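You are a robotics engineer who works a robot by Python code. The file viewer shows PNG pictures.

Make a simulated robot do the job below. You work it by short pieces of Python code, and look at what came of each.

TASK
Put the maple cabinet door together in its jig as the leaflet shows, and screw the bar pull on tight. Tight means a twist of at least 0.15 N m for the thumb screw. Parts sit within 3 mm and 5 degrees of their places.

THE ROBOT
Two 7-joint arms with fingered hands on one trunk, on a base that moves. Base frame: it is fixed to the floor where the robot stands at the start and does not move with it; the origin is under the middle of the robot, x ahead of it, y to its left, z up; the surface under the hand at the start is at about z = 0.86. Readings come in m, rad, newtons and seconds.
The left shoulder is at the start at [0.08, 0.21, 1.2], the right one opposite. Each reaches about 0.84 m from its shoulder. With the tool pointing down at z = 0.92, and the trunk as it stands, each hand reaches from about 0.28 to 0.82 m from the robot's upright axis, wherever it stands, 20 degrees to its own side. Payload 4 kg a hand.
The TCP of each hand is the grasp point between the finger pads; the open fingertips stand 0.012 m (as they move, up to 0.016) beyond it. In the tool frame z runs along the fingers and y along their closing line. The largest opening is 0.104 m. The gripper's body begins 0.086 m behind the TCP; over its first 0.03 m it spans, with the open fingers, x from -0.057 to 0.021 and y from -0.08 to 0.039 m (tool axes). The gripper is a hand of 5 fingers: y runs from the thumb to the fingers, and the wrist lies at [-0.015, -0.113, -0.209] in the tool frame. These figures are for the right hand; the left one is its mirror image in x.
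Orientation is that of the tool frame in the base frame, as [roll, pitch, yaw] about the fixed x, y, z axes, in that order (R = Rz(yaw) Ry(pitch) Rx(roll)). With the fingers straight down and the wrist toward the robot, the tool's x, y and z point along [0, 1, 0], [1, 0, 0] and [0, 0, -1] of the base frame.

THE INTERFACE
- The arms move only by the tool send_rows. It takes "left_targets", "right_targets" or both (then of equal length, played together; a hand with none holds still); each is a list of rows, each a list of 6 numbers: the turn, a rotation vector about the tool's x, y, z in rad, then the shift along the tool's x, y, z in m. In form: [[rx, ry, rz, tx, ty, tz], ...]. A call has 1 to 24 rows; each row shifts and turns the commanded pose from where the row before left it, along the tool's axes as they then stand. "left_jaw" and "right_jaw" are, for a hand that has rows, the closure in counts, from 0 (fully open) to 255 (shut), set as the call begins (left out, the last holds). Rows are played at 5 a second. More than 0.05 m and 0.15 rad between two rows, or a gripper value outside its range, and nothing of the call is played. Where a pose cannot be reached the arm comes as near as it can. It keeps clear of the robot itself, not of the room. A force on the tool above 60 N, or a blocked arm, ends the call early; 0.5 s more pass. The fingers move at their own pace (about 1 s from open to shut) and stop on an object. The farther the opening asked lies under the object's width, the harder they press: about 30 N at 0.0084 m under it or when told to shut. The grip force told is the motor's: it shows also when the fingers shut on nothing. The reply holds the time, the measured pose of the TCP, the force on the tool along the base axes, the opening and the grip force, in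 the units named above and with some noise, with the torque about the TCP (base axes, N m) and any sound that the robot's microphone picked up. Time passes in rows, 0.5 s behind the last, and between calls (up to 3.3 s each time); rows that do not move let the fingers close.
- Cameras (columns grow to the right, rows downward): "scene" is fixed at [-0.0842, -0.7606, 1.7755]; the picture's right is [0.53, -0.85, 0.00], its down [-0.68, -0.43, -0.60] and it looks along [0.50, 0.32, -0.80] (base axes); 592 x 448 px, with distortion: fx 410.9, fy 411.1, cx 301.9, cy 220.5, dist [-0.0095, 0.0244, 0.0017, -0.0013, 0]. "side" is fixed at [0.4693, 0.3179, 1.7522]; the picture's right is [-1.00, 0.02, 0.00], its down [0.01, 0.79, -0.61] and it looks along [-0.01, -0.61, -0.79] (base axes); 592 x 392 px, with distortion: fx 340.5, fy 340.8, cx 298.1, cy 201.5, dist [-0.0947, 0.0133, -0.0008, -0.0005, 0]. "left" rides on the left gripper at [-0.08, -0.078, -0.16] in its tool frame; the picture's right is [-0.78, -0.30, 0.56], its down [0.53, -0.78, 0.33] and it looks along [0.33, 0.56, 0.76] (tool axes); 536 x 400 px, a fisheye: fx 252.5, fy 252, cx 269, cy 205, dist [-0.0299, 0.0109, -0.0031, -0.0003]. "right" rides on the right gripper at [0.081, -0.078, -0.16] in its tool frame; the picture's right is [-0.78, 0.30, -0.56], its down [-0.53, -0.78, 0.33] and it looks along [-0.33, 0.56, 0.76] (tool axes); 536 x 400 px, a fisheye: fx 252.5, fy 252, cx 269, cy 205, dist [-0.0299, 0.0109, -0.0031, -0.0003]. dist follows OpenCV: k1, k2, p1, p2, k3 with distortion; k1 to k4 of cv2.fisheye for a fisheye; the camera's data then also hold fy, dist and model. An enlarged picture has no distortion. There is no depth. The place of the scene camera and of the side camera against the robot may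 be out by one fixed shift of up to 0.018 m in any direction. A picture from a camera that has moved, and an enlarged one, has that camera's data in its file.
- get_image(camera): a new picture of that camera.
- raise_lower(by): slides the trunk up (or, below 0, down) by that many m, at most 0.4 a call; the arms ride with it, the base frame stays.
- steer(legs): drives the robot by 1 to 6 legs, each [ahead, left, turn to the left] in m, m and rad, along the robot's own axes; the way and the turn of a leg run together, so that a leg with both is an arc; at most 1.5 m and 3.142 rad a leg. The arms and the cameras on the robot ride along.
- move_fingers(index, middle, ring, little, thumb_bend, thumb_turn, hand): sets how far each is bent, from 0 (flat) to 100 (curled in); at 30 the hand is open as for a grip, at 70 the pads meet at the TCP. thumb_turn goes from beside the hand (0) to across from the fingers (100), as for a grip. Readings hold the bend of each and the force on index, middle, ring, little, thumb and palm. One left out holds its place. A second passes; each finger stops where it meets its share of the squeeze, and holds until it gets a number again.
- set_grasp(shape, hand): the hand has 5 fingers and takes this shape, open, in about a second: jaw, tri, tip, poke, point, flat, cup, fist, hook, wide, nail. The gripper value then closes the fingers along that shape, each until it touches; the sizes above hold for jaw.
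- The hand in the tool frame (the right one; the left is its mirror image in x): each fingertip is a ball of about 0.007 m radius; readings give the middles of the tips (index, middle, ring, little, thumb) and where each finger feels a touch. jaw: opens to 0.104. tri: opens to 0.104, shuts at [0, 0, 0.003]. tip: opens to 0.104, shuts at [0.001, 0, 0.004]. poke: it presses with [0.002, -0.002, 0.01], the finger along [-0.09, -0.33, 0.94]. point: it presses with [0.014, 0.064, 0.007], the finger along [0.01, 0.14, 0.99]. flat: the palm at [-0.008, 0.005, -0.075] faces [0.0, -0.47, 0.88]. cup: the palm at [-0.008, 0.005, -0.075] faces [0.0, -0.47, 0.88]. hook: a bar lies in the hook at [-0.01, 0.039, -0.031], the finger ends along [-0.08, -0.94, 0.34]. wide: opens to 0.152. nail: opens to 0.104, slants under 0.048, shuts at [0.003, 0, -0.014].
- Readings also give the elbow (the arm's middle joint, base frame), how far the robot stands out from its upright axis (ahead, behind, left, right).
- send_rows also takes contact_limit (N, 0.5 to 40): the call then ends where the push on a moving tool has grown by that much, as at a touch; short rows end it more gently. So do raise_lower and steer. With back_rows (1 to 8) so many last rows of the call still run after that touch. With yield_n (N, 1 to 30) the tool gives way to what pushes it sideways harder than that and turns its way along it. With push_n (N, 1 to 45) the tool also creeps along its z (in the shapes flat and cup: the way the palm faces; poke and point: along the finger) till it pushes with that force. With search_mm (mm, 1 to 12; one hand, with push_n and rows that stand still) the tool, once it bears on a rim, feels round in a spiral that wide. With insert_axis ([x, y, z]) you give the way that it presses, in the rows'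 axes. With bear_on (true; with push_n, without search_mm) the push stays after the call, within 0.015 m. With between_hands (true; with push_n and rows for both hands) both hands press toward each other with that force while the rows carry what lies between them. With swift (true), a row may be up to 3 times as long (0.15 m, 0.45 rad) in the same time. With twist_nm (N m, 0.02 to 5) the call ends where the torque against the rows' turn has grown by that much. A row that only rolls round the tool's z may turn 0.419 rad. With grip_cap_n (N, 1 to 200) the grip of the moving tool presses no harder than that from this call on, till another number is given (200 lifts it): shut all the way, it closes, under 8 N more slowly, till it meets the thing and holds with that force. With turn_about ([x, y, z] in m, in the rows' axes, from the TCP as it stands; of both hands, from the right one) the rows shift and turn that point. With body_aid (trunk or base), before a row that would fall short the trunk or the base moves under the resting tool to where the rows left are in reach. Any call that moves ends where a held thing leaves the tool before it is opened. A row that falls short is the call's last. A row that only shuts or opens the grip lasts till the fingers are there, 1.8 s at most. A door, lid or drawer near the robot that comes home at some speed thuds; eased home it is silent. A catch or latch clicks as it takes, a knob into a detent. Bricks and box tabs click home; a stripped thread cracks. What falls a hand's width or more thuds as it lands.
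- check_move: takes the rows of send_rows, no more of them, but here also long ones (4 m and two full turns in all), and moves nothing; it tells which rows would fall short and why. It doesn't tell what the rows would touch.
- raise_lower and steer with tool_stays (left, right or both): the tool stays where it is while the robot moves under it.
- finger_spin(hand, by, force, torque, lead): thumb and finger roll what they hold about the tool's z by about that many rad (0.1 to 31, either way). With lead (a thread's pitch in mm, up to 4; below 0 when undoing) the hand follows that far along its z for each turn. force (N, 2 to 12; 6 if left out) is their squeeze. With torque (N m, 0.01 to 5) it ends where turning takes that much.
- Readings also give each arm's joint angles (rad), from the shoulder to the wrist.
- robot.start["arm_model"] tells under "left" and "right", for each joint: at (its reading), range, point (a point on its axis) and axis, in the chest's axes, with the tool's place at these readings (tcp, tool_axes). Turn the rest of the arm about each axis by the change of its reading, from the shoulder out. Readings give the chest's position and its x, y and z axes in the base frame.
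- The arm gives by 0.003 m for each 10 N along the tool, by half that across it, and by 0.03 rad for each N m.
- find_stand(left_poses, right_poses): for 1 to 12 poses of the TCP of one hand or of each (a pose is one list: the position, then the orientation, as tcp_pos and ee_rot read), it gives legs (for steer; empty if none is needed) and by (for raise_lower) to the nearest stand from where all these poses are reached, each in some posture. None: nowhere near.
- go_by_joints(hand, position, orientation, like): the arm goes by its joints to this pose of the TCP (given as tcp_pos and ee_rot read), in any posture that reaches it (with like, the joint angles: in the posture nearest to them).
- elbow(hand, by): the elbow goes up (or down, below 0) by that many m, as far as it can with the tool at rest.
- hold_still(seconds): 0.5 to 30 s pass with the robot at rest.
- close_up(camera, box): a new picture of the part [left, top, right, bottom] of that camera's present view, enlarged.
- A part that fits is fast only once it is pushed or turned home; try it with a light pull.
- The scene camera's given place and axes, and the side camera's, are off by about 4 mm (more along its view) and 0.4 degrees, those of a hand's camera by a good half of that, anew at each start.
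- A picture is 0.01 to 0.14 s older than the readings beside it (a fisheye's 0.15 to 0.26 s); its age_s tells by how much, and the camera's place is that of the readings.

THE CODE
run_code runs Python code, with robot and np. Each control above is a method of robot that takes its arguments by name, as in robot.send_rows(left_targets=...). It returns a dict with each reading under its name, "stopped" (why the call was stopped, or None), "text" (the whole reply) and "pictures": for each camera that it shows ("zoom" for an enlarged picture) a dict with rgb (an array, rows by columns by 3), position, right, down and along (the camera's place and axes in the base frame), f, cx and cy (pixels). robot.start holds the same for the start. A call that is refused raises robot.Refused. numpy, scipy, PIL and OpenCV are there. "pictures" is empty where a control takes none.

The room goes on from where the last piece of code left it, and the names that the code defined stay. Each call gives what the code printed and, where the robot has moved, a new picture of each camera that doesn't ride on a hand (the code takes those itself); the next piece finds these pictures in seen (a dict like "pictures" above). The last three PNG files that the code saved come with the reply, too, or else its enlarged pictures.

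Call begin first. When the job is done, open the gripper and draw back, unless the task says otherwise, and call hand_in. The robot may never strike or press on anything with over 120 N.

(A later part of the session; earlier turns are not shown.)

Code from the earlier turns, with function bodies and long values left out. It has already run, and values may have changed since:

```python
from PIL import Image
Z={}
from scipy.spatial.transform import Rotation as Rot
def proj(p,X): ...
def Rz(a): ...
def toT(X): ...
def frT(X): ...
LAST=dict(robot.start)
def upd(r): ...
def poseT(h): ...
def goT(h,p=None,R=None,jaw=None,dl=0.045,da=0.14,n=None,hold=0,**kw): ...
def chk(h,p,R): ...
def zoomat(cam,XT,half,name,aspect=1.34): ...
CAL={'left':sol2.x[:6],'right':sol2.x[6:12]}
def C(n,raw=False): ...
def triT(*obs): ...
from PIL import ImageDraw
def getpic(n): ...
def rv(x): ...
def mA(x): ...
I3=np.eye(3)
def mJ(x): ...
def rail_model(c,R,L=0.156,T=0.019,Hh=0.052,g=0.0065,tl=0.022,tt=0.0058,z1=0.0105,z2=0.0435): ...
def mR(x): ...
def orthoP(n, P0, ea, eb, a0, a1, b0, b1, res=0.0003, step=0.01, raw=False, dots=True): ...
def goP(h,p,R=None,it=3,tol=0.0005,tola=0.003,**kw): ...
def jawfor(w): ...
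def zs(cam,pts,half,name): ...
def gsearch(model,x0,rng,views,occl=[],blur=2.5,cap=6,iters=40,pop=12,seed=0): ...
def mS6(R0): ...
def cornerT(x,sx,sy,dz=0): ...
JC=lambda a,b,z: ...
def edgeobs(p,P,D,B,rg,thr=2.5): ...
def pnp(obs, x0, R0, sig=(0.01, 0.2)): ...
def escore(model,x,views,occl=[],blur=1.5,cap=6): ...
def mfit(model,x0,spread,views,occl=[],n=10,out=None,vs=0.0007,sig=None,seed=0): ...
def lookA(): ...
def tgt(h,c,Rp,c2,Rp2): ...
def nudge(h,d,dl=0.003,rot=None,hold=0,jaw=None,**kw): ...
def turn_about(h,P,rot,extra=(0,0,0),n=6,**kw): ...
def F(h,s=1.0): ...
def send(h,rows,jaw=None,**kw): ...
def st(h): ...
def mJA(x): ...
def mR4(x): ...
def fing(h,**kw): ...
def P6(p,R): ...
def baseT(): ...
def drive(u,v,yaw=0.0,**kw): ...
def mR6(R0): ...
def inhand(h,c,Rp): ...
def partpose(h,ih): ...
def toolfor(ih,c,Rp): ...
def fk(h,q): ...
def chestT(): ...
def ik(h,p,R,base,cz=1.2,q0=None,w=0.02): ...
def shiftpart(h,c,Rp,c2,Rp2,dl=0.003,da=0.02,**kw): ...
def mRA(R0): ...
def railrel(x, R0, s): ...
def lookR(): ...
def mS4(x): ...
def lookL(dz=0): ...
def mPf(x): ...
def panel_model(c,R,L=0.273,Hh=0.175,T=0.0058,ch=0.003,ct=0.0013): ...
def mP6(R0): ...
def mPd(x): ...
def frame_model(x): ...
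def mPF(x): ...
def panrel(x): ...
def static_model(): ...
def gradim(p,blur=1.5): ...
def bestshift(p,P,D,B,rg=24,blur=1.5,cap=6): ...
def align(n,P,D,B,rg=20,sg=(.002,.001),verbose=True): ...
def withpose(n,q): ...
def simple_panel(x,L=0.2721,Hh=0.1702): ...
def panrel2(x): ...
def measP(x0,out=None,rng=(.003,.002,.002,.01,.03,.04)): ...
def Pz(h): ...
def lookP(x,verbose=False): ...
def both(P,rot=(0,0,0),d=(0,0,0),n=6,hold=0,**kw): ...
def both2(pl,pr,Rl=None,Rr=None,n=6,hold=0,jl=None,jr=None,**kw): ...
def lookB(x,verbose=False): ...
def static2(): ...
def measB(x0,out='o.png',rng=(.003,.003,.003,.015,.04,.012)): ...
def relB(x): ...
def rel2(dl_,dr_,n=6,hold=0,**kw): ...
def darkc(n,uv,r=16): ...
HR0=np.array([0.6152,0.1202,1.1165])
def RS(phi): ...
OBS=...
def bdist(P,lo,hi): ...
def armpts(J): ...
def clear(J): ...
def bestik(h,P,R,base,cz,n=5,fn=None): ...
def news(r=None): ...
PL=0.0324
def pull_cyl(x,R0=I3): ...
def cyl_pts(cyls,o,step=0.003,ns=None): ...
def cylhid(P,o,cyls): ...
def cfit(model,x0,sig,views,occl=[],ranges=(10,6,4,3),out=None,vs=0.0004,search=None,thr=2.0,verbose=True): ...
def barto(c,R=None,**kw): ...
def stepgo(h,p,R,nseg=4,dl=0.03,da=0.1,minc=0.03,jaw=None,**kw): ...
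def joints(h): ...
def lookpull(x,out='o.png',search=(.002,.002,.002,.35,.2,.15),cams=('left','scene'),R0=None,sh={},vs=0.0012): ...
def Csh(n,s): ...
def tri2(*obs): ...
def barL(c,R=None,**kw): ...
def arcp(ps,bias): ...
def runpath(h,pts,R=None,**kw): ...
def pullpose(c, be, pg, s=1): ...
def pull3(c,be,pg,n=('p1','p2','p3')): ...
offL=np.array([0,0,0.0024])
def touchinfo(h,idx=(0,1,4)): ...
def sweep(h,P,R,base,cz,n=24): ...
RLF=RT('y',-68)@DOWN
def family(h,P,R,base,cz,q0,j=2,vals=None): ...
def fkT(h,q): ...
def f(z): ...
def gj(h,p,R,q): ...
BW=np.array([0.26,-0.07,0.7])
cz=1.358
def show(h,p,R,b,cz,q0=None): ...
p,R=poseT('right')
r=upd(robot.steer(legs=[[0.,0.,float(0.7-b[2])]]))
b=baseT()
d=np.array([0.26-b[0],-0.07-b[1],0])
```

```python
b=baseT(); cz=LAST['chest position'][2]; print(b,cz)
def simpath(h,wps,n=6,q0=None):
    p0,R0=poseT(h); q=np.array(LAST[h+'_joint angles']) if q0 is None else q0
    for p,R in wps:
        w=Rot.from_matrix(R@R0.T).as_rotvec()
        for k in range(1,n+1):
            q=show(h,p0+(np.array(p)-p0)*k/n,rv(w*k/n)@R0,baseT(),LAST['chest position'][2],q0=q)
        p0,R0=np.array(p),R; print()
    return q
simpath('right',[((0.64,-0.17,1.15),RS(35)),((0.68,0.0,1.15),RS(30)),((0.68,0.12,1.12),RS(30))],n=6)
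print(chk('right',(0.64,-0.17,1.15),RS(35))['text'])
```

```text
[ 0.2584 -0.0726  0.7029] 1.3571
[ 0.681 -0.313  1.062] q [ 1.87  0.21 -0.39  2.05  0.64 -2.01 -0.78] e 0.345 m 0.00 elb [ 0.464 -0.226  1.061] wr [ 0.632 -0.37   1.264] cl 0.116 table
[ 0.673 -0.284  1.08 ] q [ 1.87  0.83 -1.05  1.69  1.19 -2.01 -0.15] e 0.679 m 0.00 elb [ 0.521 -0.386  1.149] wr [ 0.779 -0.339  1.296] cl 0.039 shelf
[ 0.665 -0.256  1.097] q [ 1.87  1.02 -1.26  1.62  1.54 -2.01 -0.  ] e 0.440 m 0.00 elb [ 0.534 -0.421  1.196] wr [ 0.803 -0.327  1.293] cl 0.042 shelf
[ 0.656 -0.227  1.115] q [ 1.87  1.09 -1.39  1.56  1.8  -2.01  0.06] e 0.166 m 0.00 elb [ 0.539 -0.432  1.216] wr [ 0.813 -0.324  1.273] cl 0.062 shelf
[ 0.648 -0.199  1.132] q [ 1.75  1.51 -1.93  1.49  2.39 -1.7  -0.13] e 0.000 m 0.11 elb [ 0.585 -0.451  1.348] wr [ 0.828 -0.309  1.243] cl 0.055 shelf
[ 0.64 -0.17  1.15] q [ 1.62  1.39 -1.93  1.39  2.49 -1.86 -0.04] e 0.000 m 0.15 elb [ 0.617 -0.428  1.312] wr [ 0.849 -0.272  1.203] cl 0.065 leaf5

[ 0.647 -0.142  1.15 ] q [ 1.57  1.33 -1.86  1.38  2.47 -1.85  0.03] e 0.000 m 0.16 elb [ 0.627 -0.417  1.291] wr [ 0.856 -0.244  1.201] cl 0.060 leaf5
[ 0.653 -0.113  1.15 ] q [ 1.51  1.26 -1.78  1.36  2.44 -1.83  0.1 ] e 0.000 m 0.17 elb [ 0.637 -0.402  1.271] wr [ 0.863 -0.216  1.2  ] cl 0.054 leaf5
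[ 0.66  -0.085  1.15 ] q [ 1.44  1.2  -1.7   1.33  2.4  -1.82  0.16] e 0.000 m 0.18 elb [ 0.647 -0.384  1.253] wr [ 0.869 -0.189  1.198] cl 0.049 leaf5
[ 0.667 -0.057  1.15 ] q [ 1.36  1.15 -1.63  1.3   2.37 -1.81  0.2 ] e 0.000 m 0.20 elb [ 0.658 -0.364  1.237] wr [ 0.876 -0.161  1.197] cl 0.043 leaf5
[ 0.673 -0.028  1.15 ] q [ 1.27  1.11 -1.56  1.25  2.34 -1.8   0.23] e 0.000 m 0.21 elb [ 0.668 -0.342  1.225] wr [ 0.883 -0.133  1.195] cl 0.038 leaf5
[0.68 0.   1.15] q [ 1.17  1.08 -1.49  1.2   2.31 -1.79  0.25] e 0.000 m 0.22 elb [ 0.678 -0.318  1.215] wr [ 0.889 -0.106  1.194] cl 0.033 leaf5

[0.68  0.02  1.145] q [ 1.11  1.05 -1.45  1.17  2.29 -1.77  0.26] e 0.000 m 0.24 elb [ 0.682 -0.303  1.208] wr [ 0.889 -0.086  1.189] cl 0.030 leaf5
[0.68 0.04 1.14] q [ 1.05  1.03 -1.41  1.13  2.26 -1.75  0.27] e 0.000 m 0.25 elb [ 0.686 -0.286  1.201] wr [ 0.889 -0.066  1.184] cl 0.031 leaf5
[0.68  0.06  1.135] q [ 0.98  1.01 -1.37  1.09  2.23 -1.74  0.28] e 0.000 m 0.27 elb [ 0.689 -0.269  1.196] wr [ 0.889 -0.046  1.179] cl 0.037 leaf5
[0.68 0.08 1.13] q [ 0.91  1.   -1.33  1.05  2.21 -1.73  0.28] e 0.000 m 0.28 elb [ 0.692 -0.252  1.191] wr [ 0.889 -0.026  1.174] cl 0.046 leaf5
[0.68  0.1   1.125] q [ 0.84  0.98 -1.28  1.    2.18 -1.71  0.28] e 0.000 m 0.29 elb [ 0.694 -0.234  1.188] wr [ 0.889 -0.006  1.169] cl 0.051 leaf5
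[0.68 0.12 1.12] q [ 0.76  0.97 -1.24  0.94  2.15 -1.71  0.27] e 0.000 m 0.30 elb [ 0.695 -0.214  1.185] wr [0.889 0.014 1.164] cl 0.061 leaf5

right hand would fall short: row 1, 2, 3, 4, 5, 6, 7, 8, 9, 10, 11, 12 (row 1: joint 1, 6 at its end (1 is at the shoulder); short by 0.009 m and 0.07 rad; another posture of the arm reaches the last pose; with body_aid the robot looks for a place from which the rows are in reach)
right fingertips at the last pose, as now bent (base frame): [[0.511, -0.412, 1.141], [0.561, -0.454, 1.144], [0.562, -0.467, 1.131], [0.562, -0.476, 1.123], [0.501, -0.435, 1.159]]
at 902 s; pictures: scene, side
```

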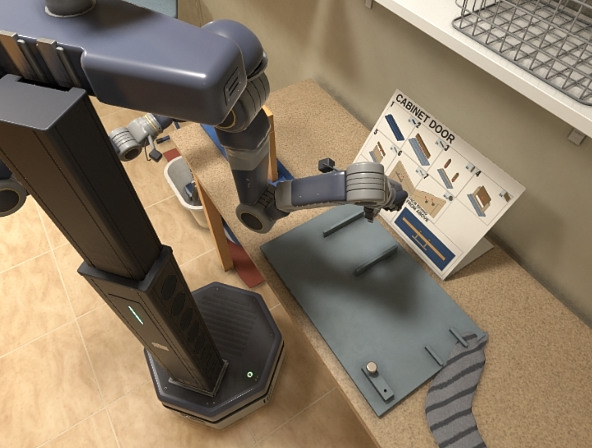

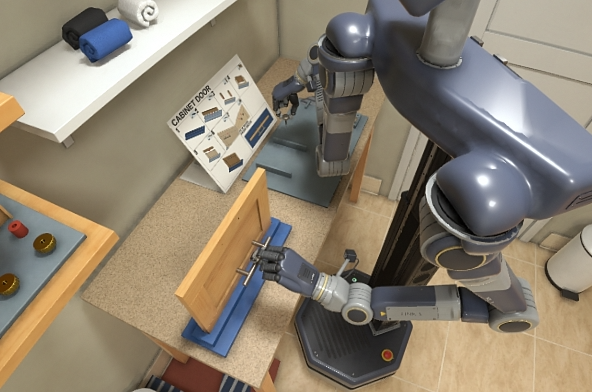

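```python
def handclear(p,R,h='right'):
    s=1 if h=='right' else -1
    pts=[((0,0,0.03),0.008),((0,0,0),0.025),((-0.015,0,-0.05),0.055),((-0.015,-0.02,-0.1),0.055),((-0.015,-0.07,-0.16),0.05),((-0.015,-0.113,-0.209),0.055),((0.081,-0.078,-0.16),0.03)]
    P=np.array([p+R@(np.array(a)*[s,1,1]) for a,_ in pts]); r=np.array([x for _,x in pts])
    d={k:(bdist(P,*b_)-r).min() for k,b_ in OBS.items()}; k=min(d,key=d.get); return d[k],k
def fkW(h,q,b=None,cz=None):
    b=baseT() if b is None else b; cz=LAST['chest position'][2] if cz is None else cz
    a,Rl,P_,_=fk(h,q); c=np.array([b[0],b[1],cz]); Rc=Rz(b[2]); return c+Rc@a,Rc@Rl,c+P_@Rc.T
def jshow(h,qs,n=6):
    for q0,q1 in zip(qs[:-1],qs[1:]):
        for k in range(1,n+1):
            q=np.array(q0)+(np.array(q1)-q0)*k/n; p,R,J=fkW(h,q)
            print(q.round(2),'p',p.round(3),'y',R[:,1].round(2),'z',R[:,2].round(2),'elb',J[3].round(2),'wr',J[5].round(2),'%.3f %s'%clear(J),'| %.3f %s'%handclear(p,R))
        print()
qn=np.array(LAST['right_joint angles'])
qs=show('right',np.array([0.68,0.10,1.17]),RS(30),b,cz,q0=[0.8,0.9,-1.25,1.0,2.1,-1.65,0.3])
jshow('right',[qn,qs],12)
```

```text
[0.68 0.1  1.17] q [ 0.86  1.04 -1.25  1.09  2.22 -1.72  0.39] e 0.000 m 0.29 elb [ 0.701 -0.24   1.201] wr [ 0.889 -0.006  1.214] cl 0.074 leaf5
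[ 1.59  0.23 -0.02  1.98  0.81 -1.96 -0.92] p [ 0.733 -0.302  1.059] y [0.87 0.48 0.09] z [ 0.04  0.12 -0.99] elb [ 0.48 -0.22  1.06] wr [ 0.63 -0.39  1.26] 0.116 table | 0.103 leaf3
[ 1.52  0.3  -0.14  1.89  0.94 -1.94 -0.8 ] p [ 0.766 -0.249  1.074] y [0.79 0.59 0.15] z [ 0.01  0.23 -0.97] elb [ 0.5  -0.24  1.07] wr [ 0.68 -0.38  1.26] 0.111 shelf | 0.080 leaf3
[ 1.46  0.38 -0.25  1.81  1.07 -1.91 -0.68] p [ 0.783 -0.194  1.089] y [0.71 0.68 0.19] z [-0.07  0.33 -0.94] elb [ 0.52 -0.25  1.07] wr [ 0.73 -0.35  1.26] 0.086 shelf | 0.065 leaf4
[ 1.39  0.45 -0.36  1.73  1.2  -1.89 -0.56] p [ 0.787 -0.14   1.103] y [0.62 0.76 0.2 ] z [-0.2  0.4 -0.9] elb [ 0.54 -0.26  1.08] wr [ 0.77 -0.32  1.26] 0.074 shelf | 0.061 leaf4
[ 1.32  0.52 -0.47  1.65  1.33 -1.87 -0.44] p [ 0.78  -0.091  1.115] y [0.54 0.82 0.19] z [-0.35  0.42 -0.84] elb [ 0.56 -0.27  1.09] wr [ 0.8  -0.28  1.26] 0.074 shelf | 0.065 leaf4
[ 1.26  0.6  -0.58  1.57  1.45 -1.85 -0.32] p [ 0.765 -0.049  1.126] y [0.46 0.88 0.15] z [-0.51  0.4  -0.76] elb [ 0.58 -0.27  1.1 ] wr [ 0.83 -0.24  1.26] 0.076 shelf | 0.071 shelf
[ 1.19  0.67 -0.69  1.49  1.58 -1.83 -0.2 ] p [ 0.746 -0.013  1.136] y [0.38 0.92 0.08] z [-0.67  0.34 -0.66] elb [ 0.6  -0.27  1.11] wr [ 0.85 -0.19  1.25] 0.080 shelf | 0.059 shelf
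[ 1.13  0.75 -0.81  1.41  1.71 -1.8  -0.09] p [0.727 0.016 1.145] y [ 0.3   0.95 -0.01] z [-0.8   0.25 -0.55] elb [ 0.62 -0.27  1.13] wr [ 0.87 -0.15  1.25] 0.086 shelf | 0.054 shelf
[ 1.06  0.82 -0.92  1.33  1.84 -1.78  0.03] p [0.71  0.04  1.153] y [ 0.22  0.97 -0.12] z [-0.89  0.16 -0.42] elb [ 0.64 -0.27  1.14] wr [ 0.88 -0.11  1.24] 0.081 leaf5 | 0.053 shelf
[ 0.99  0.89 -1.03  1.25  1.97 -1.76  0.15] p [0.695 0.061 1.16 ] y [ 0.14  0.96 -0.24] z [-0.96  0.07 -0.28] elb [ 0.66 -0.26  1.16] wr [ 0.88 -0.07  1.23] 0.073 leaf5 | 0.045 door
[ 0.93  0.97 -1.14  1.17  2.1  -1.74  0.27] p [0.685 0.08  1.166] y [ 0.07  0.93 -0.37] z [-0.99  0.02 -0.13] elb [ 0.68 -0.25  1.18] wr [ 0.89 -0.03  1.22] 0.072 leaf5 | 0.037 door
[ 0.86  1.04 -1.25  1.09  2.22 -1.72  0.39] p [0.68 0.1  1.17] y [ 0.    0.87 -0.5 ] z [-1.  0. -0.] elb [ 0.7  -0.24  1.2 ] wr [ 0.89 -0.01  1.21] 0.074 leaf5 | 0.037 door
at 902 s; pictures: none, as the robot has not moved
```

```python
def jfollow(h,q0,q1,ks,n,minc=0.035,**kw):
    for k in ks:
        q=np.array(q0)+(np.array(q1)-q0)*k/n; p,R,J=fkT(h,q)
        r=goT(h,p,R,dl=0.015,da=0.06,**kw); J=joints(h); c=clear(J); p1,R1=poseT(h)
        print(k,np.round(LAST[h+'_joint angles'],2),'p',p1.round(3),'err %.3f'%np.linalg.norm(p1-p),'elb',J[3].round(2),'wr',J[5].round(2),'%.3f %s'%c,'| %.3f %s'%handclear(p1,R1,h),LAST[h+'_finger forces'])
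        if r['stopped'] or c[0]<minc or np.linalg.norm(p1-p)>0.015: print('halt'); return False
    return True
QN=qn.copy(); QS=qs.copy()
jfollow('right',QN,QS,range(1,7),12)
```

```text
1 [ 1.55  0.23  0.04  1.97  0.82 -1.98 -0.94] p [ 0.733 -0.307  1.057] err 0.005 elb [ 0.49 -0.22  1.06] wr [ 0.63 -0.4   1.25] 0.116 table | 0.102 leaf3 [7.5, 0.1, 0.1, 0.0, 7.5, 0.0]
2 [ 1.42  0.3  -0.01  1.91  0.91 -1.97 -0.81] p [ 0.766 -0.249  1.075] err 0.000 elb [ 0.5  -0.23  1.07] wr [ 0.68 -0.38  1.26] 0.112 shelf | 0.080 leaf3 [7.6, 0.1, 0.1, 0.0, 7.5, 0.0]
3 [ 1.3   0.36 -0.05  1.83  1.02 -1.97 -0.71] p [ 0.783 -0.194  1.09 ] err 0.000 elb [ 0.52 -0.23  1.07] wr [ 0.72 -0.35  1.26] 0.086 shelf | 0.066 leaf4 [7.7, 0.1, 0.1, 0.0, 7.4, 0.0]
4 [ 1.24  0.42 -0.15  1.76  1.13 -1.97 -0.58] p [ 0.786 -0.14   1.103] err 0.001 elb [ 0.54 -0.24  1.08] wr [ 0.76 -0.32  1.26] 0.072 shelf | 0.062 leaf4 [7.6, 0.0, 0.0, 0.0, 7.5, 0.1]
5 [ 1.34  0.52 -0.48  1.67  1.33 -1.87 -0.44] p [ 0.78  -0.092  1.116] err 0.001 elb [ 0.55 -0.27  1.09] wr [ 0.8  -0.28  1.26] 0.072 shelf | 0.065 leaf4 [7.6, 0.0, 0.0, 0.0, 7.4, 0.1]
6 [ 1.26  0.58 -0.57  1.6   1.45 -1.86 -0.32] p [ 0.764 -0.047  1.126] err 0.002 elb [ 0.58 -0.27  1.1 ] wr [ 0.83 -0.23  1.26] 0.073 shelf | 0.072 shelf [7.6, 0.0, 0.0, 0.0, 7.5, 0.0]
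at 911 s; pictures: scene, side
```

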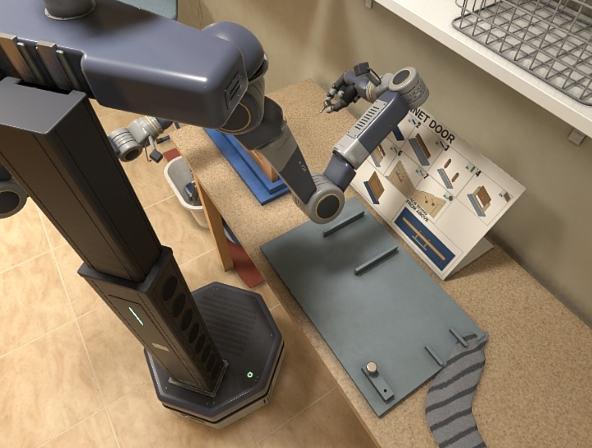

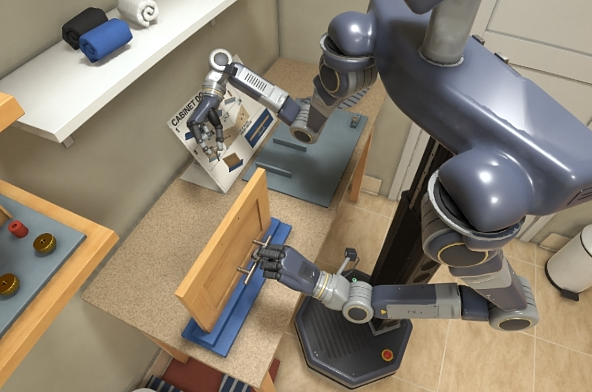

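```python
p,R=poseT('right'); c=p+R@[0,0,0.015]
zoomat('scene',c,14,'a_s',1.0); zoomat('side',c,13,'a_d',1.0); zoomat('right',c,36,'a_r',1.0)
def mark(n,pts,col=(0,255,0)):
    q=C(n); im=Image.fromarray(np.asarray(q['rgb'])).copy(); d=ImageDraw.Draw(im)
    for u,v in proj(q,np.array([frT(x) for x in pts])): d.ellipse([u-2,v-2,u+2,v+2],outline=col)
    return im
for n in('a_s','a_d','a_r'):
    mark(n,[p+R@[0,0,t] for t in(-0.002,0.008,0.018,0.028,0.038)]).save(n+'m.png')
print(Z['a_s']['rgb'].shape,Z['a_d']['rgb'].shape,Z['a_r']['rgb'].shape)
```

```text
(450, 592, 3) (393, 592, 3) (536, 536, 3)
at 911 s; pictures: a_sm.png, a_dm.png, a_rm.png
```

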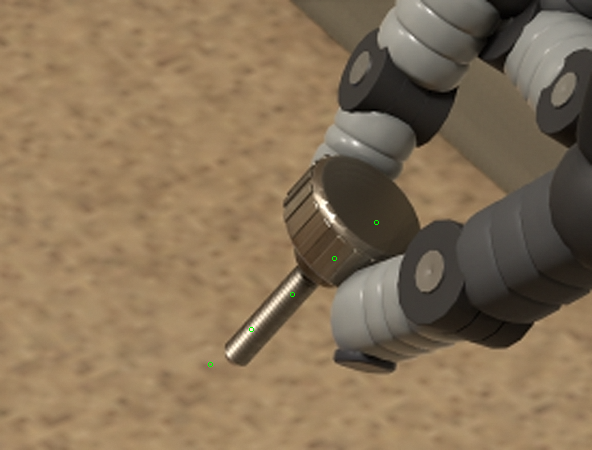

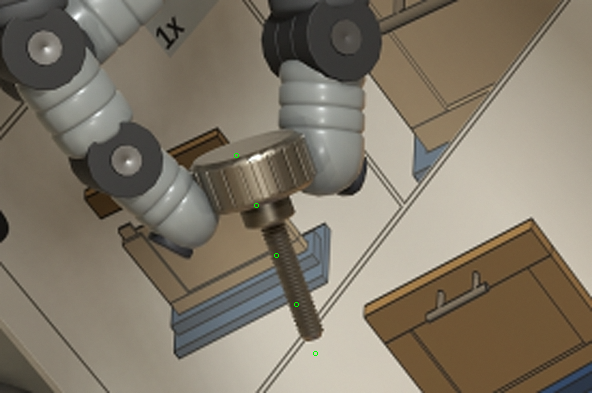

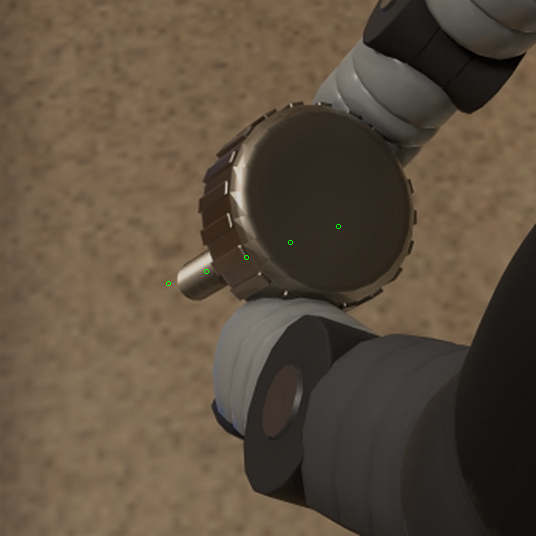

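```python
for nm,obs in (('tip',[('a_s',(236,356)),('a_d',(310,335)),('a_r',(193,283))]),('head',[('a_s',(370,207)),('a_d',(254,152)),('a_r',(323,202))]),('neck',[('a_s',(308,272)),('a_d',(272,224))])):
    X,e=triT(*obs); print(nm,X,e,'tool',(R.T@(X-p)*1000).round(1))
    if len(obs)==3:
        for o in([0,1],[0,2],[1,2]):
            X,e=triT(*[obs[i] for i in o]); print('   ',o,(R.T@(X-p)*1000).round(1),e)
print(CAL)
```

```text
tip [ 0.7473 -0.0347  1.0989] [0.4 0.6 0.5] tool [-1.5 -0.4 34. ]
    [0, 1] [-1.6 -0.7 34.1] [0.4 0.4]
    [0, 2] [-1.7 -0.  34. ] [0.3 0.3]
    [1, 2] [-1.2 -0.3 34.1] [0.5 0.5]
head [ 0.7626 -0.0481  1.1305] [1.  2.1 1.3] tool [ 3.8 -0.5 -3.2]
    [0, 1] [ 4.  -1.2 -3. ] [1.5 1.5]
    [0, 2] [ 3.2  0.6 -3.6] [0.3 0.3]
    [1, 2] [ 4.  -0.5 -2.6] [1.7 1.7]
neck [ 0.7558 -0.0427  1.1177] [0.1 0.1] tool [ 2.1 -0.8 12.2]
{'left': array([ 0.0018, -0.0013,  0.0021, -0.0025, -0.0002,  0.002 ]), 'right': array([-0.0037,  0.0005, -0.0028,  0.0017, -0.0012, -0.002 ]), 'scene': array([-0.0029, -0.0065, -0.005 ,  0.0062, -0.0081, -0.0152]), 'side': array([-0.0019,  0.0077,  0.0036, -0.0025, -0.01  ,  0.0023])}
at 911 s; pictures: none, as the robot has not moved
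```

```python
def scr_cyl(x,p,R,dims=(0.0108,0.010,0.0045,0.015,0.0022,0.0375)):
    c=p+R@x[:3]; d=R@np.array([x[3],x[4],1.]); d/=np.linalg.norm(d); rh,th,rc,lc,rs_,L=dims
    return [(c+d*0.0008,c+d*(th-0.0008),rh,3),(c+d*th,c+d*lc,rc,3),(c+d*lc,c+d*L,rs_,2)]
views=[]
for n in('a_s','a_d','a_r'):
    q=dict(C(n)); q['cam']=None; views.append(q)
x=cfit(lambda y:scr_cyl(y[:5],p,R,(0.0108,0.010,0.0045,0.015,y[5],y[6])),[0.0035,0,-0.0033,-0.135,0,0.0022,0.0375],[.002]*3+[.1,.1,.0005,.002],views,out='o.png',vs=0.0008,ranges=(10,6,4))
```

```text
n 82 med 0.67 x [ 0.0035 -0.0005 -0.003  -0.1346  0.0048  0.0022  0.0377]
at 911 s; pictures: o.png
```

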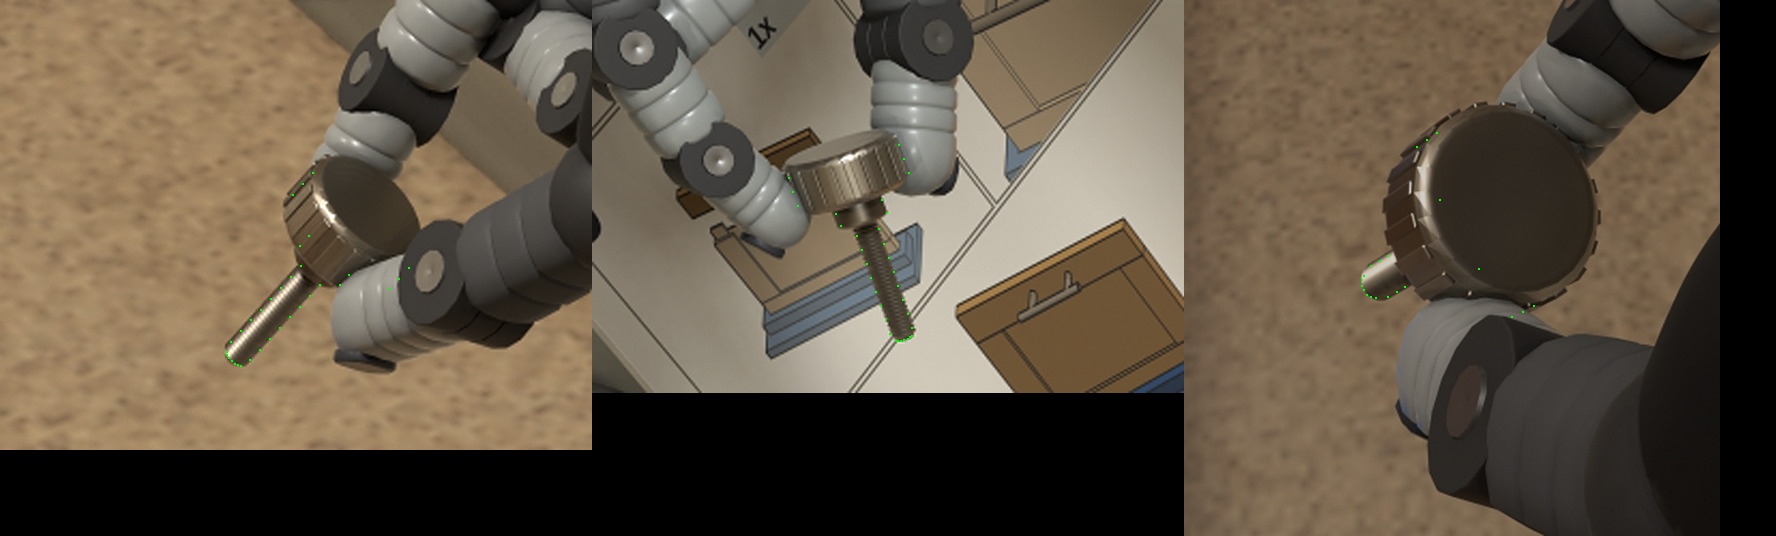

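```python
XS=x[:5].copy()
jfollow('right',QN,QS,range(7,13),12)
st('right')
q=zoomat('right',(0.615,0.158,1.13),110,'r1')
```

```text
7 [ 1.18  0.66 -0.67  1.51  1.57 -1.84 -0.19] p [ 0.748 -0.013  1.136] err 0.002 elb [ 0.6  -0.27  1.11] wr [ 0.85 -0.19  1.26] 0.077 shelf | 0.059 shelf [7.5, 0.0, 0.0, 0.0, 7.4, 0.0]
8 [ 1.12  0.74 -0.79  1.44  1.7  -1.82 -0.06] p [0.728 0.015 1.148] err 0.003 elb [ 0.62 -0.27  1.13] wr [ 0.86 -0.15  1.26] 0.079 shelf | 0.050 shelf [7.6, 0.0, 0.0, 0.1, 7.3, 0.0]
9 [ 1.01  0.76 -0.8   1.36  1.76 -1.84  0.06] p [0.709 0.041 1.151] err 0.002 elb [ 0.64 -0.25  1.13] wr [ 0.87 -0.1   1.24] 0.084 leaf5 | 0.055 shelf [7.7, 0.0, 0.0, 0.1, 7.3, 0.1]
10 [ 0.94  0.82 -0.88  1.28  1.86 -1.83  0.2 ] p [0.695 0.059 1.159] err 0.002 elb [ 0.65 -0.25  1.15] wr [ 0.88 -0.07  1.24] 0.079 leaf5 | 0.044 door [7.7, 0.1, 0.0, 0.0, 7.4, 0.0]
11 [ 0.86  0.86 -0.92  1.19  1.93 -1.84  0.33] p [0.685 0.082 1.166] err 0.001 elb [ 0.67 -0.23  1.16] wr [ 0.88 -0.03  1.23] 0.076 leaf5 | 0.038 door [7.7, 0.0, 0.1, 0.0, 7.4, 0.0]
12 [ 0.78  0.89 -0.93  1.13  1.97 -1.85  0.5 ] p [0.679 0.101 1.173] err 0.002 elb [ 0.68 -0.22  1.16] wr [ 0.88 -0.01  1.22] 0.080 leaf5 | 0.038 door [7.7, 0.1, 0.0, 0.0, 7.4, 0.1]
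R [0.6793 0.1011 1.1726] y [ 0.003  0.865 -0.502] z [-1.     0.003 -0.002] F [ 0.9 -0.5  0.1] M [0.   0.02 0.01] op 0.0156 g 7.7 [7.7, 0.1, 0.0, 0.0, 7.4, 0.1]
at 919 s; pictures: scene, side, r1.png
```

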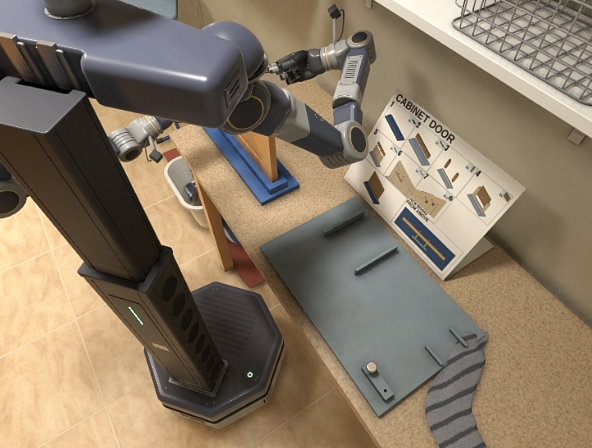

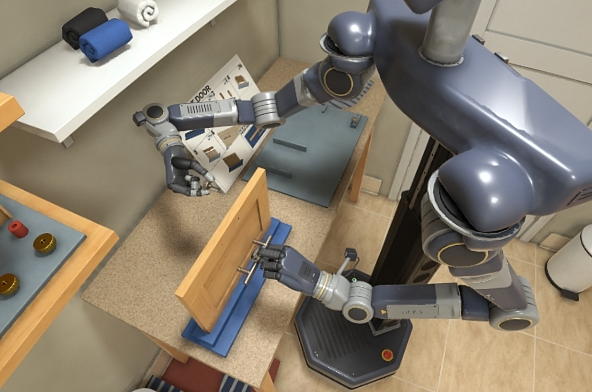

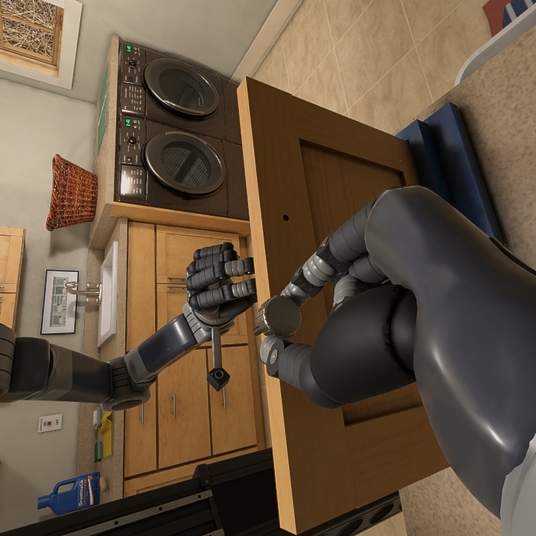

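```python
goP('left',(0.525,0.158,1.118),RLF,dl=0.01,da=0.03); st('left'); touchinfo('left')
pl,Rl=poseT('left'); c=pl+Rl@offL
zoomat('side',(0.57,0.158,1.117),26,'b_d',1.0); zoomat('left',(0.57,0.158,1.117),70,'b_l',1.0)
for n in('b_d','b_l'):
    mark(n,[(0.5966,0.1963,1.117),(0.5967,0.1202,1.117),c+[PL,0.038,0],c+[PL,-0.038,0]]).save(n+'m.png')
```

```text
L [0.5259 0.1563 1.1182] y [0.372 0.002 0.928] z [ 0.928  0.006 -0.372] F [ 0.3 -0.5 -1.9] M [-0.03  0.03  0.01] op 0.0078 g 8.2 [4.2, 3.6, 0.1, 0.0, 9.0, 0.0] 
0: tip [-9.   8.5  4.1] d [ 0.2 -5.2 -1. ] ang -11 | 1: tip [8.9 7.8 2.7] d [ 0.  -5.3 -0.1] ang -1 | 4: tip [ -0.2 -12.8   1.8] d [-0.1  4.9  0.7] ang 8 [4.2, 3.6, 0.1, 0.0, 9.0, 0.0]
at 923 s; pictures: scene, side, b_l.png, b_dm.png, b_lm.png
```

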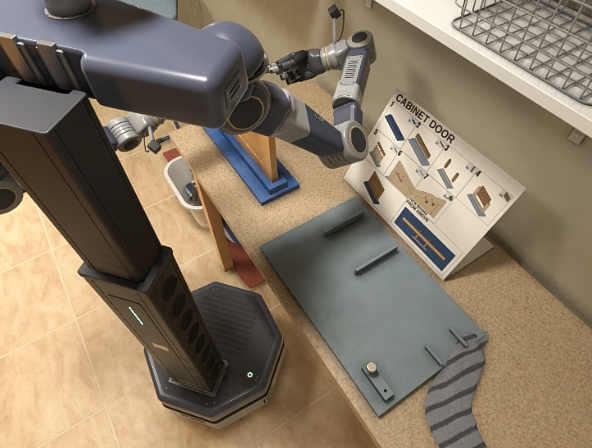

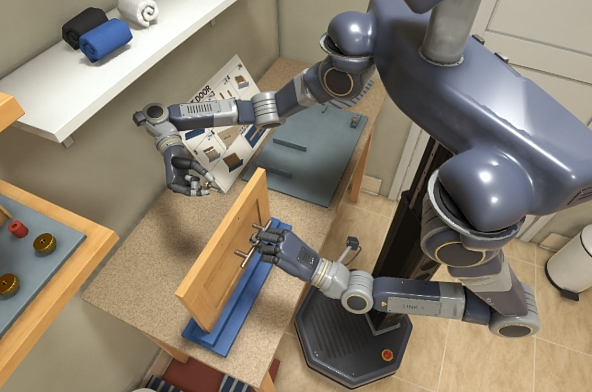

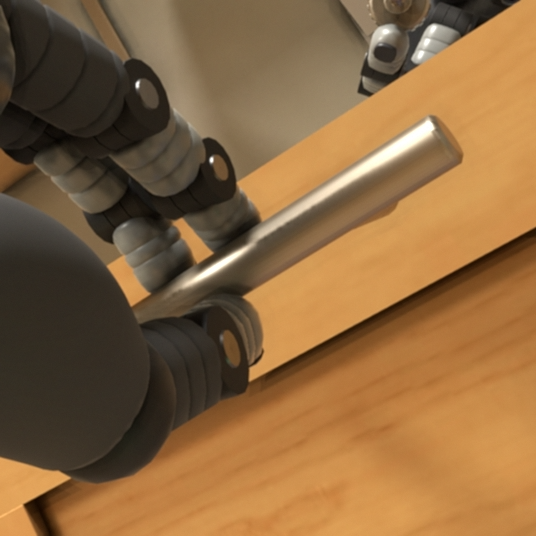

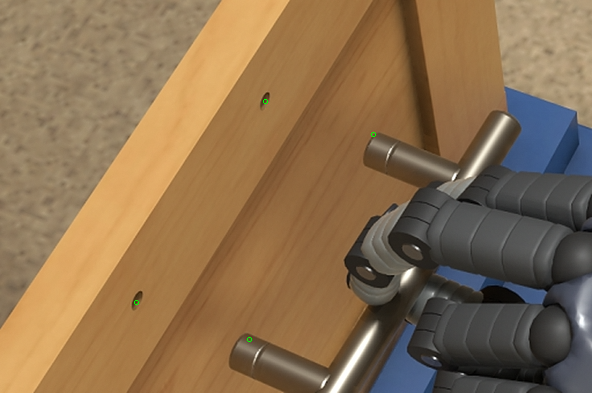

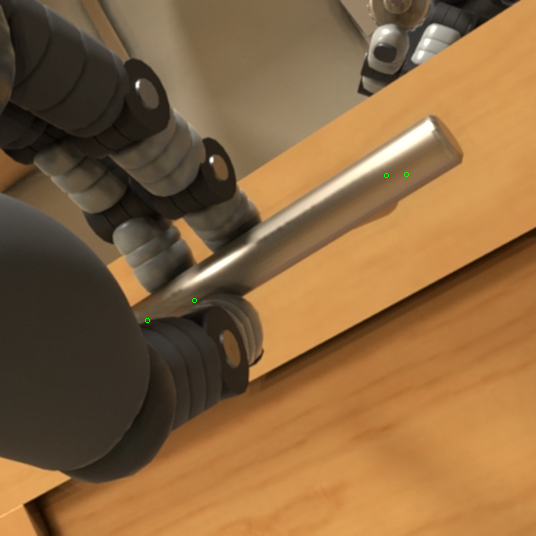

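```python
xp=lookpull(np.r_[c,0,0,0],cams=('left','side'),R0=I3,search=(.003,.004,.003,.06,.25,.1))
Rp=rv(xp[3:6]); print('centre',xp[:3],'posts',xp[:3]+Rp@[PL,0.038,0],xp[:3]+Rp@[PL,-0.038,0]); print('tool',Rl.T@(xp[:3]-pl))
```

```text
n 164 med 0.47 x [ 0.5304  0.1608  1.1148 -0.0063  0.0251 -0.038 ]
centre [0.5304 0.1608 1.1148] posts [0.5642 0.1975 1.1137] [0.5613 0.1216 1.1143]
tool [ 0.0044 -0.0015  0.0055]
at 923 s; pictures: p_left.png, p_side.png, o.png
```

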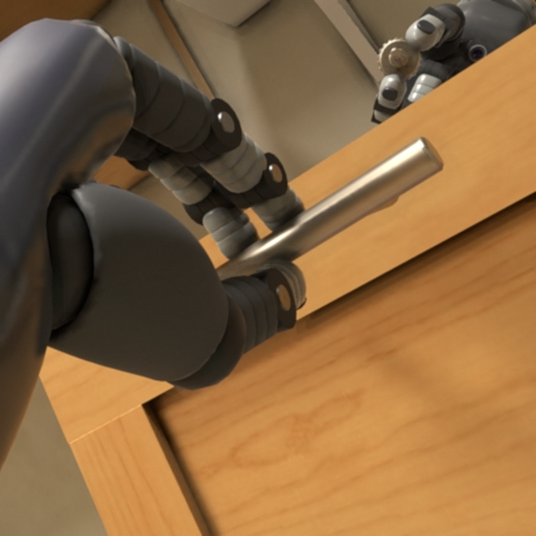

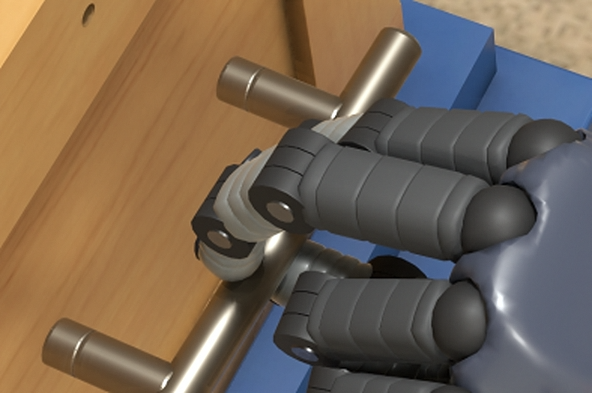

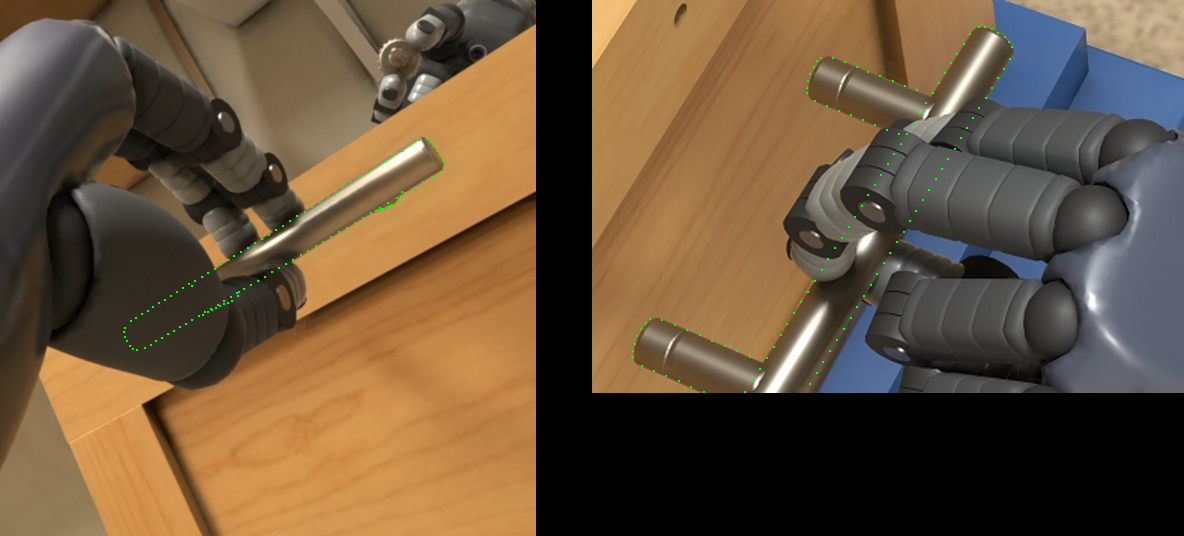

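```python
CAMR=np.array([0.081,-0.078,-0.16]); b=baseT(); cz=LAST['chest position'][2]
for phi in(30,45,60):
    for hv in(0.1202,0.1963):
        R_=RS(phi); p_=np.array([0.83,hv,1.1165])-R_@CAMR
        q=show('right',p_,R_,b,cz); print('    ',phi,handclear(p_,R_))
```

```text
[0.67  0.147 1.007] q [ 0.47  0.85 -1.02  0.49  1.94 -1.72 -0.05] e 0.000 m 0.29 elb [ 0.67  -0.147  1.155] wr [0.879 0.041 1.051] cl 0.058 leaf3
     30 (np.float64(0.01699999999999991), 'door')
[0.67  0.223 1.007] q [ 0.09  1.02 -0.04  0.03  1.15 -1.72 -0.18] e 0.045 m 0.00 elb [ 0.654 -0.042  1.185] wr [0.875 0.113 1.055] cl -0.009 door
     30 (np.float64(0.01699999999999991), 'door')
[0.67  0.118 1.004] q [ 0.62  0.9  -1.27  0.66  1.97 -1.69  0.21] e 0.000 m 0.32 elb [ 0.684 -0.181  1.168] wr [0.879 0.027 1.074] cl 0.053 leaf4
     45 (np.float64(0.01699999999999991), 'door')
[0.67  0.194 1.004] q [ 0.24  0.96 -0.87  0.29  1.76 -1.71  0.15] e 0.001 m 0.26 elb [ 0.673 -0.089  1.178] wr [0.879 0.103 1.074] cl 0.025 door
     45 (np.float64(0.01699999999999991), 'door')
[0.67  0.089 1.008] q [ 0.71  0.98 -1.47  0.78  1.99 -1.7   0.46] e 0.000 m 0.31 elb [ 0.699 -0.204  1.19 ] wr [0.879 0.019 1.099] cl 0.050 leaf4
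     60 (np.float64(0.01699999999999991), 'door')
[0.67  0.165 1.008] q [ 0.39  0.99 -1.2   0.5   1.9  -1.71  0.44] e 0.000 m 0.29 elb [ 0.693 -0.122  1.19 ] wr [0.879 0.095 1.099] cl 0.064 door
     60 (np.float64(0.01699999999999991), 'door')
at 923 s; pictures: none, as the robot has not moved
```

```python
pl,Rl=poseT('left'); Rcor=rv(-xp[3:6]); RLG=Rcor@Rl
offG=Rl.T@(xp[:3]-pl)
goP('left',np.array([0.552,0.158,1.1165])-RLG@offG,RLG,dl=0.005,da=0.02); st('left')
pl,Rl=poseT('left'); c=pl+Rl@offG
zoomat('left',(0.59,0.158,1.117),120,'b_l',1.0)
pts=[(0.5966,v,1.1414) for v in np.arange(-0.023,0.34,0.012)]+[(0.5966,v,1.0914) for v in np.arange(-0.023,0.34,0.012)]+[(0.5966,0.286,z) for z in np.arange(1.0,1.09,0.006)]+[(0.5966,0.027,z) for z in np.arange(1.0,1.09,0.006)]
mark('b_l',pts+[(0.5966,0.1963,1.117),(0.5967,0.1202,1.117)]).save('b_lm.png')
zoomat('side',(0.58,0.158,1.117),26,'b_d',1.0); mark('b_d',pts+[(0.5966,0.1963,1.117),(0.5967,0.1202,1.117)]).save('b_dm.png')
```

```text
L [0.5464 0.1544 1.12  ] y [0.349 0.011 0.937] z [ 0.936  0.045 -0.349] F [-0.1 -0.4 -1.2] M [-0.   -0.01  0.  ] op 0.0078 g 7.7 [4.3, 3.6, 0.0, 0.0, 9.0, 0.0] 
at 925 s; pictures: scene, side, b_lm.png, b_d.png, b_dm.png
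```

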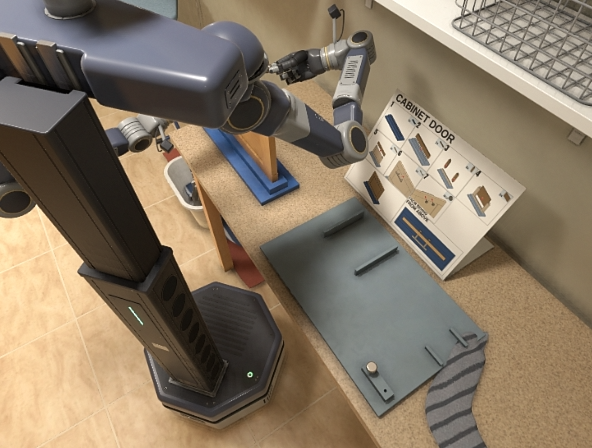

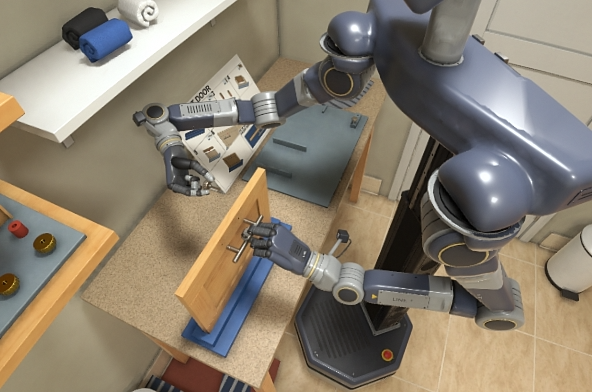

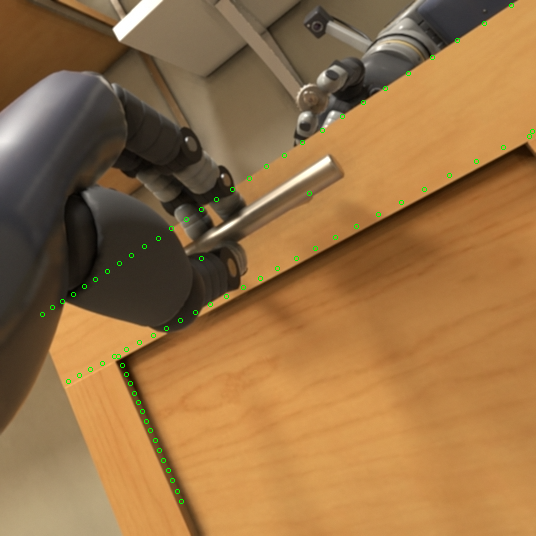

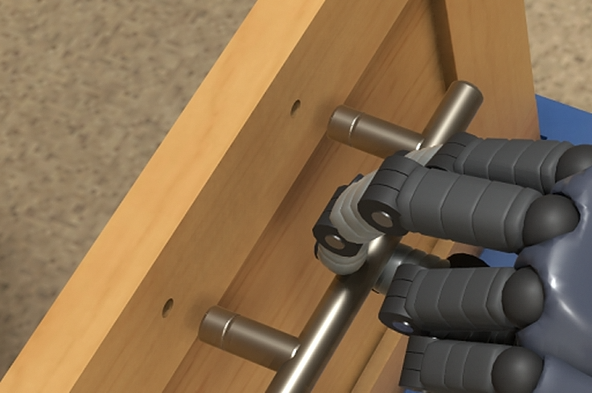

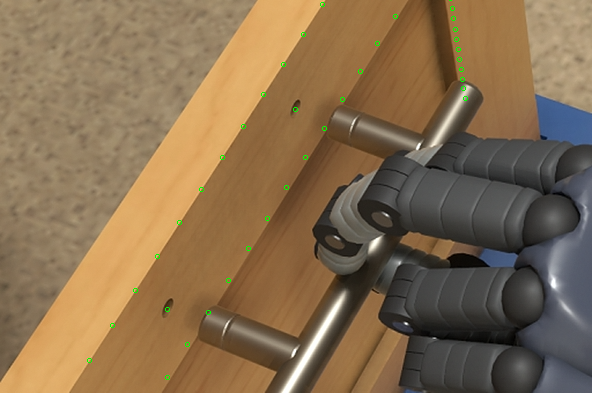

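```python
R60=RS(60); pc=np.array([0.835,0.1202,1.1165])-R60@CAMR; print(pc)
stepgo('right',pc,R60,nseg=6,dl=0.012,da=0.05,minc=0.035); st('right'); print(LAST['right_joint angles'])
q=zoomat('right',(0.615,0.1202,1.1165),14,'h_r',1.0); print(toT(C('h_r')['position']))
mark('h_r',[HR0,(0.5967,0.1202,1.117)]).save('h_rm.png')
zoomat('right',(0.615,0.158,1.1165),70,'r1',1.0)
```

```text
[0.675  0.0891 1.0085]
r tcp [0.678 0.097 1.145] elbow [ 0.672 -0.216  1.158] wrist [ 0.883 -0.006  1.201] clear 0.071 leaf5
r tcp [0.678 0.097 1.116] elbow [ 0.671 -0.214  1.156] wrist [ 0.881 -0.     1.182] clear 0.065 leaf5
r tcp [0.678 0.095 1.091] elbow [ 0.674 -0.213  1.159] wrist [0.882 0.004 1.166] clear 0.061 leaf5
r tcp [0.676 0.092 1.063] elbow [ 0.673 -0.208  1.158] wrist [0.882 0.008 1.144] clear 0.059 leaf5
r tcp [0.675 0.091 1.037] elbow [ 0.673 -0.202  1.157] wrist [0.881 0.014 1.124] clear 0.055 leaf4
r tcp [0.676 0.09  1.008] elbow [ 0.675 -0.192  1.158] wrist [0.881 0.019 1.103] clear 0.052 leaf4
R [0.6764 0.0899 1.008 ] y [ 0.001  0.499 -0.867] z [-1.     0.001 -0.001] F [ 0.   0.1 -0.8] M [0.01 0.02 0.01] op 0.0152 g 7.7 [7.8, 0.0, 0.0, 0.1, 7.4, 0.1] 
[0.67, 0.862, -1.129, 0.785, 1.691, -1.819, 0.494]
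[0.8396 0.1217 1.114 ]
at 932 s; pictures: scene, side, h_r.png, h_rm.png, r1.png
```

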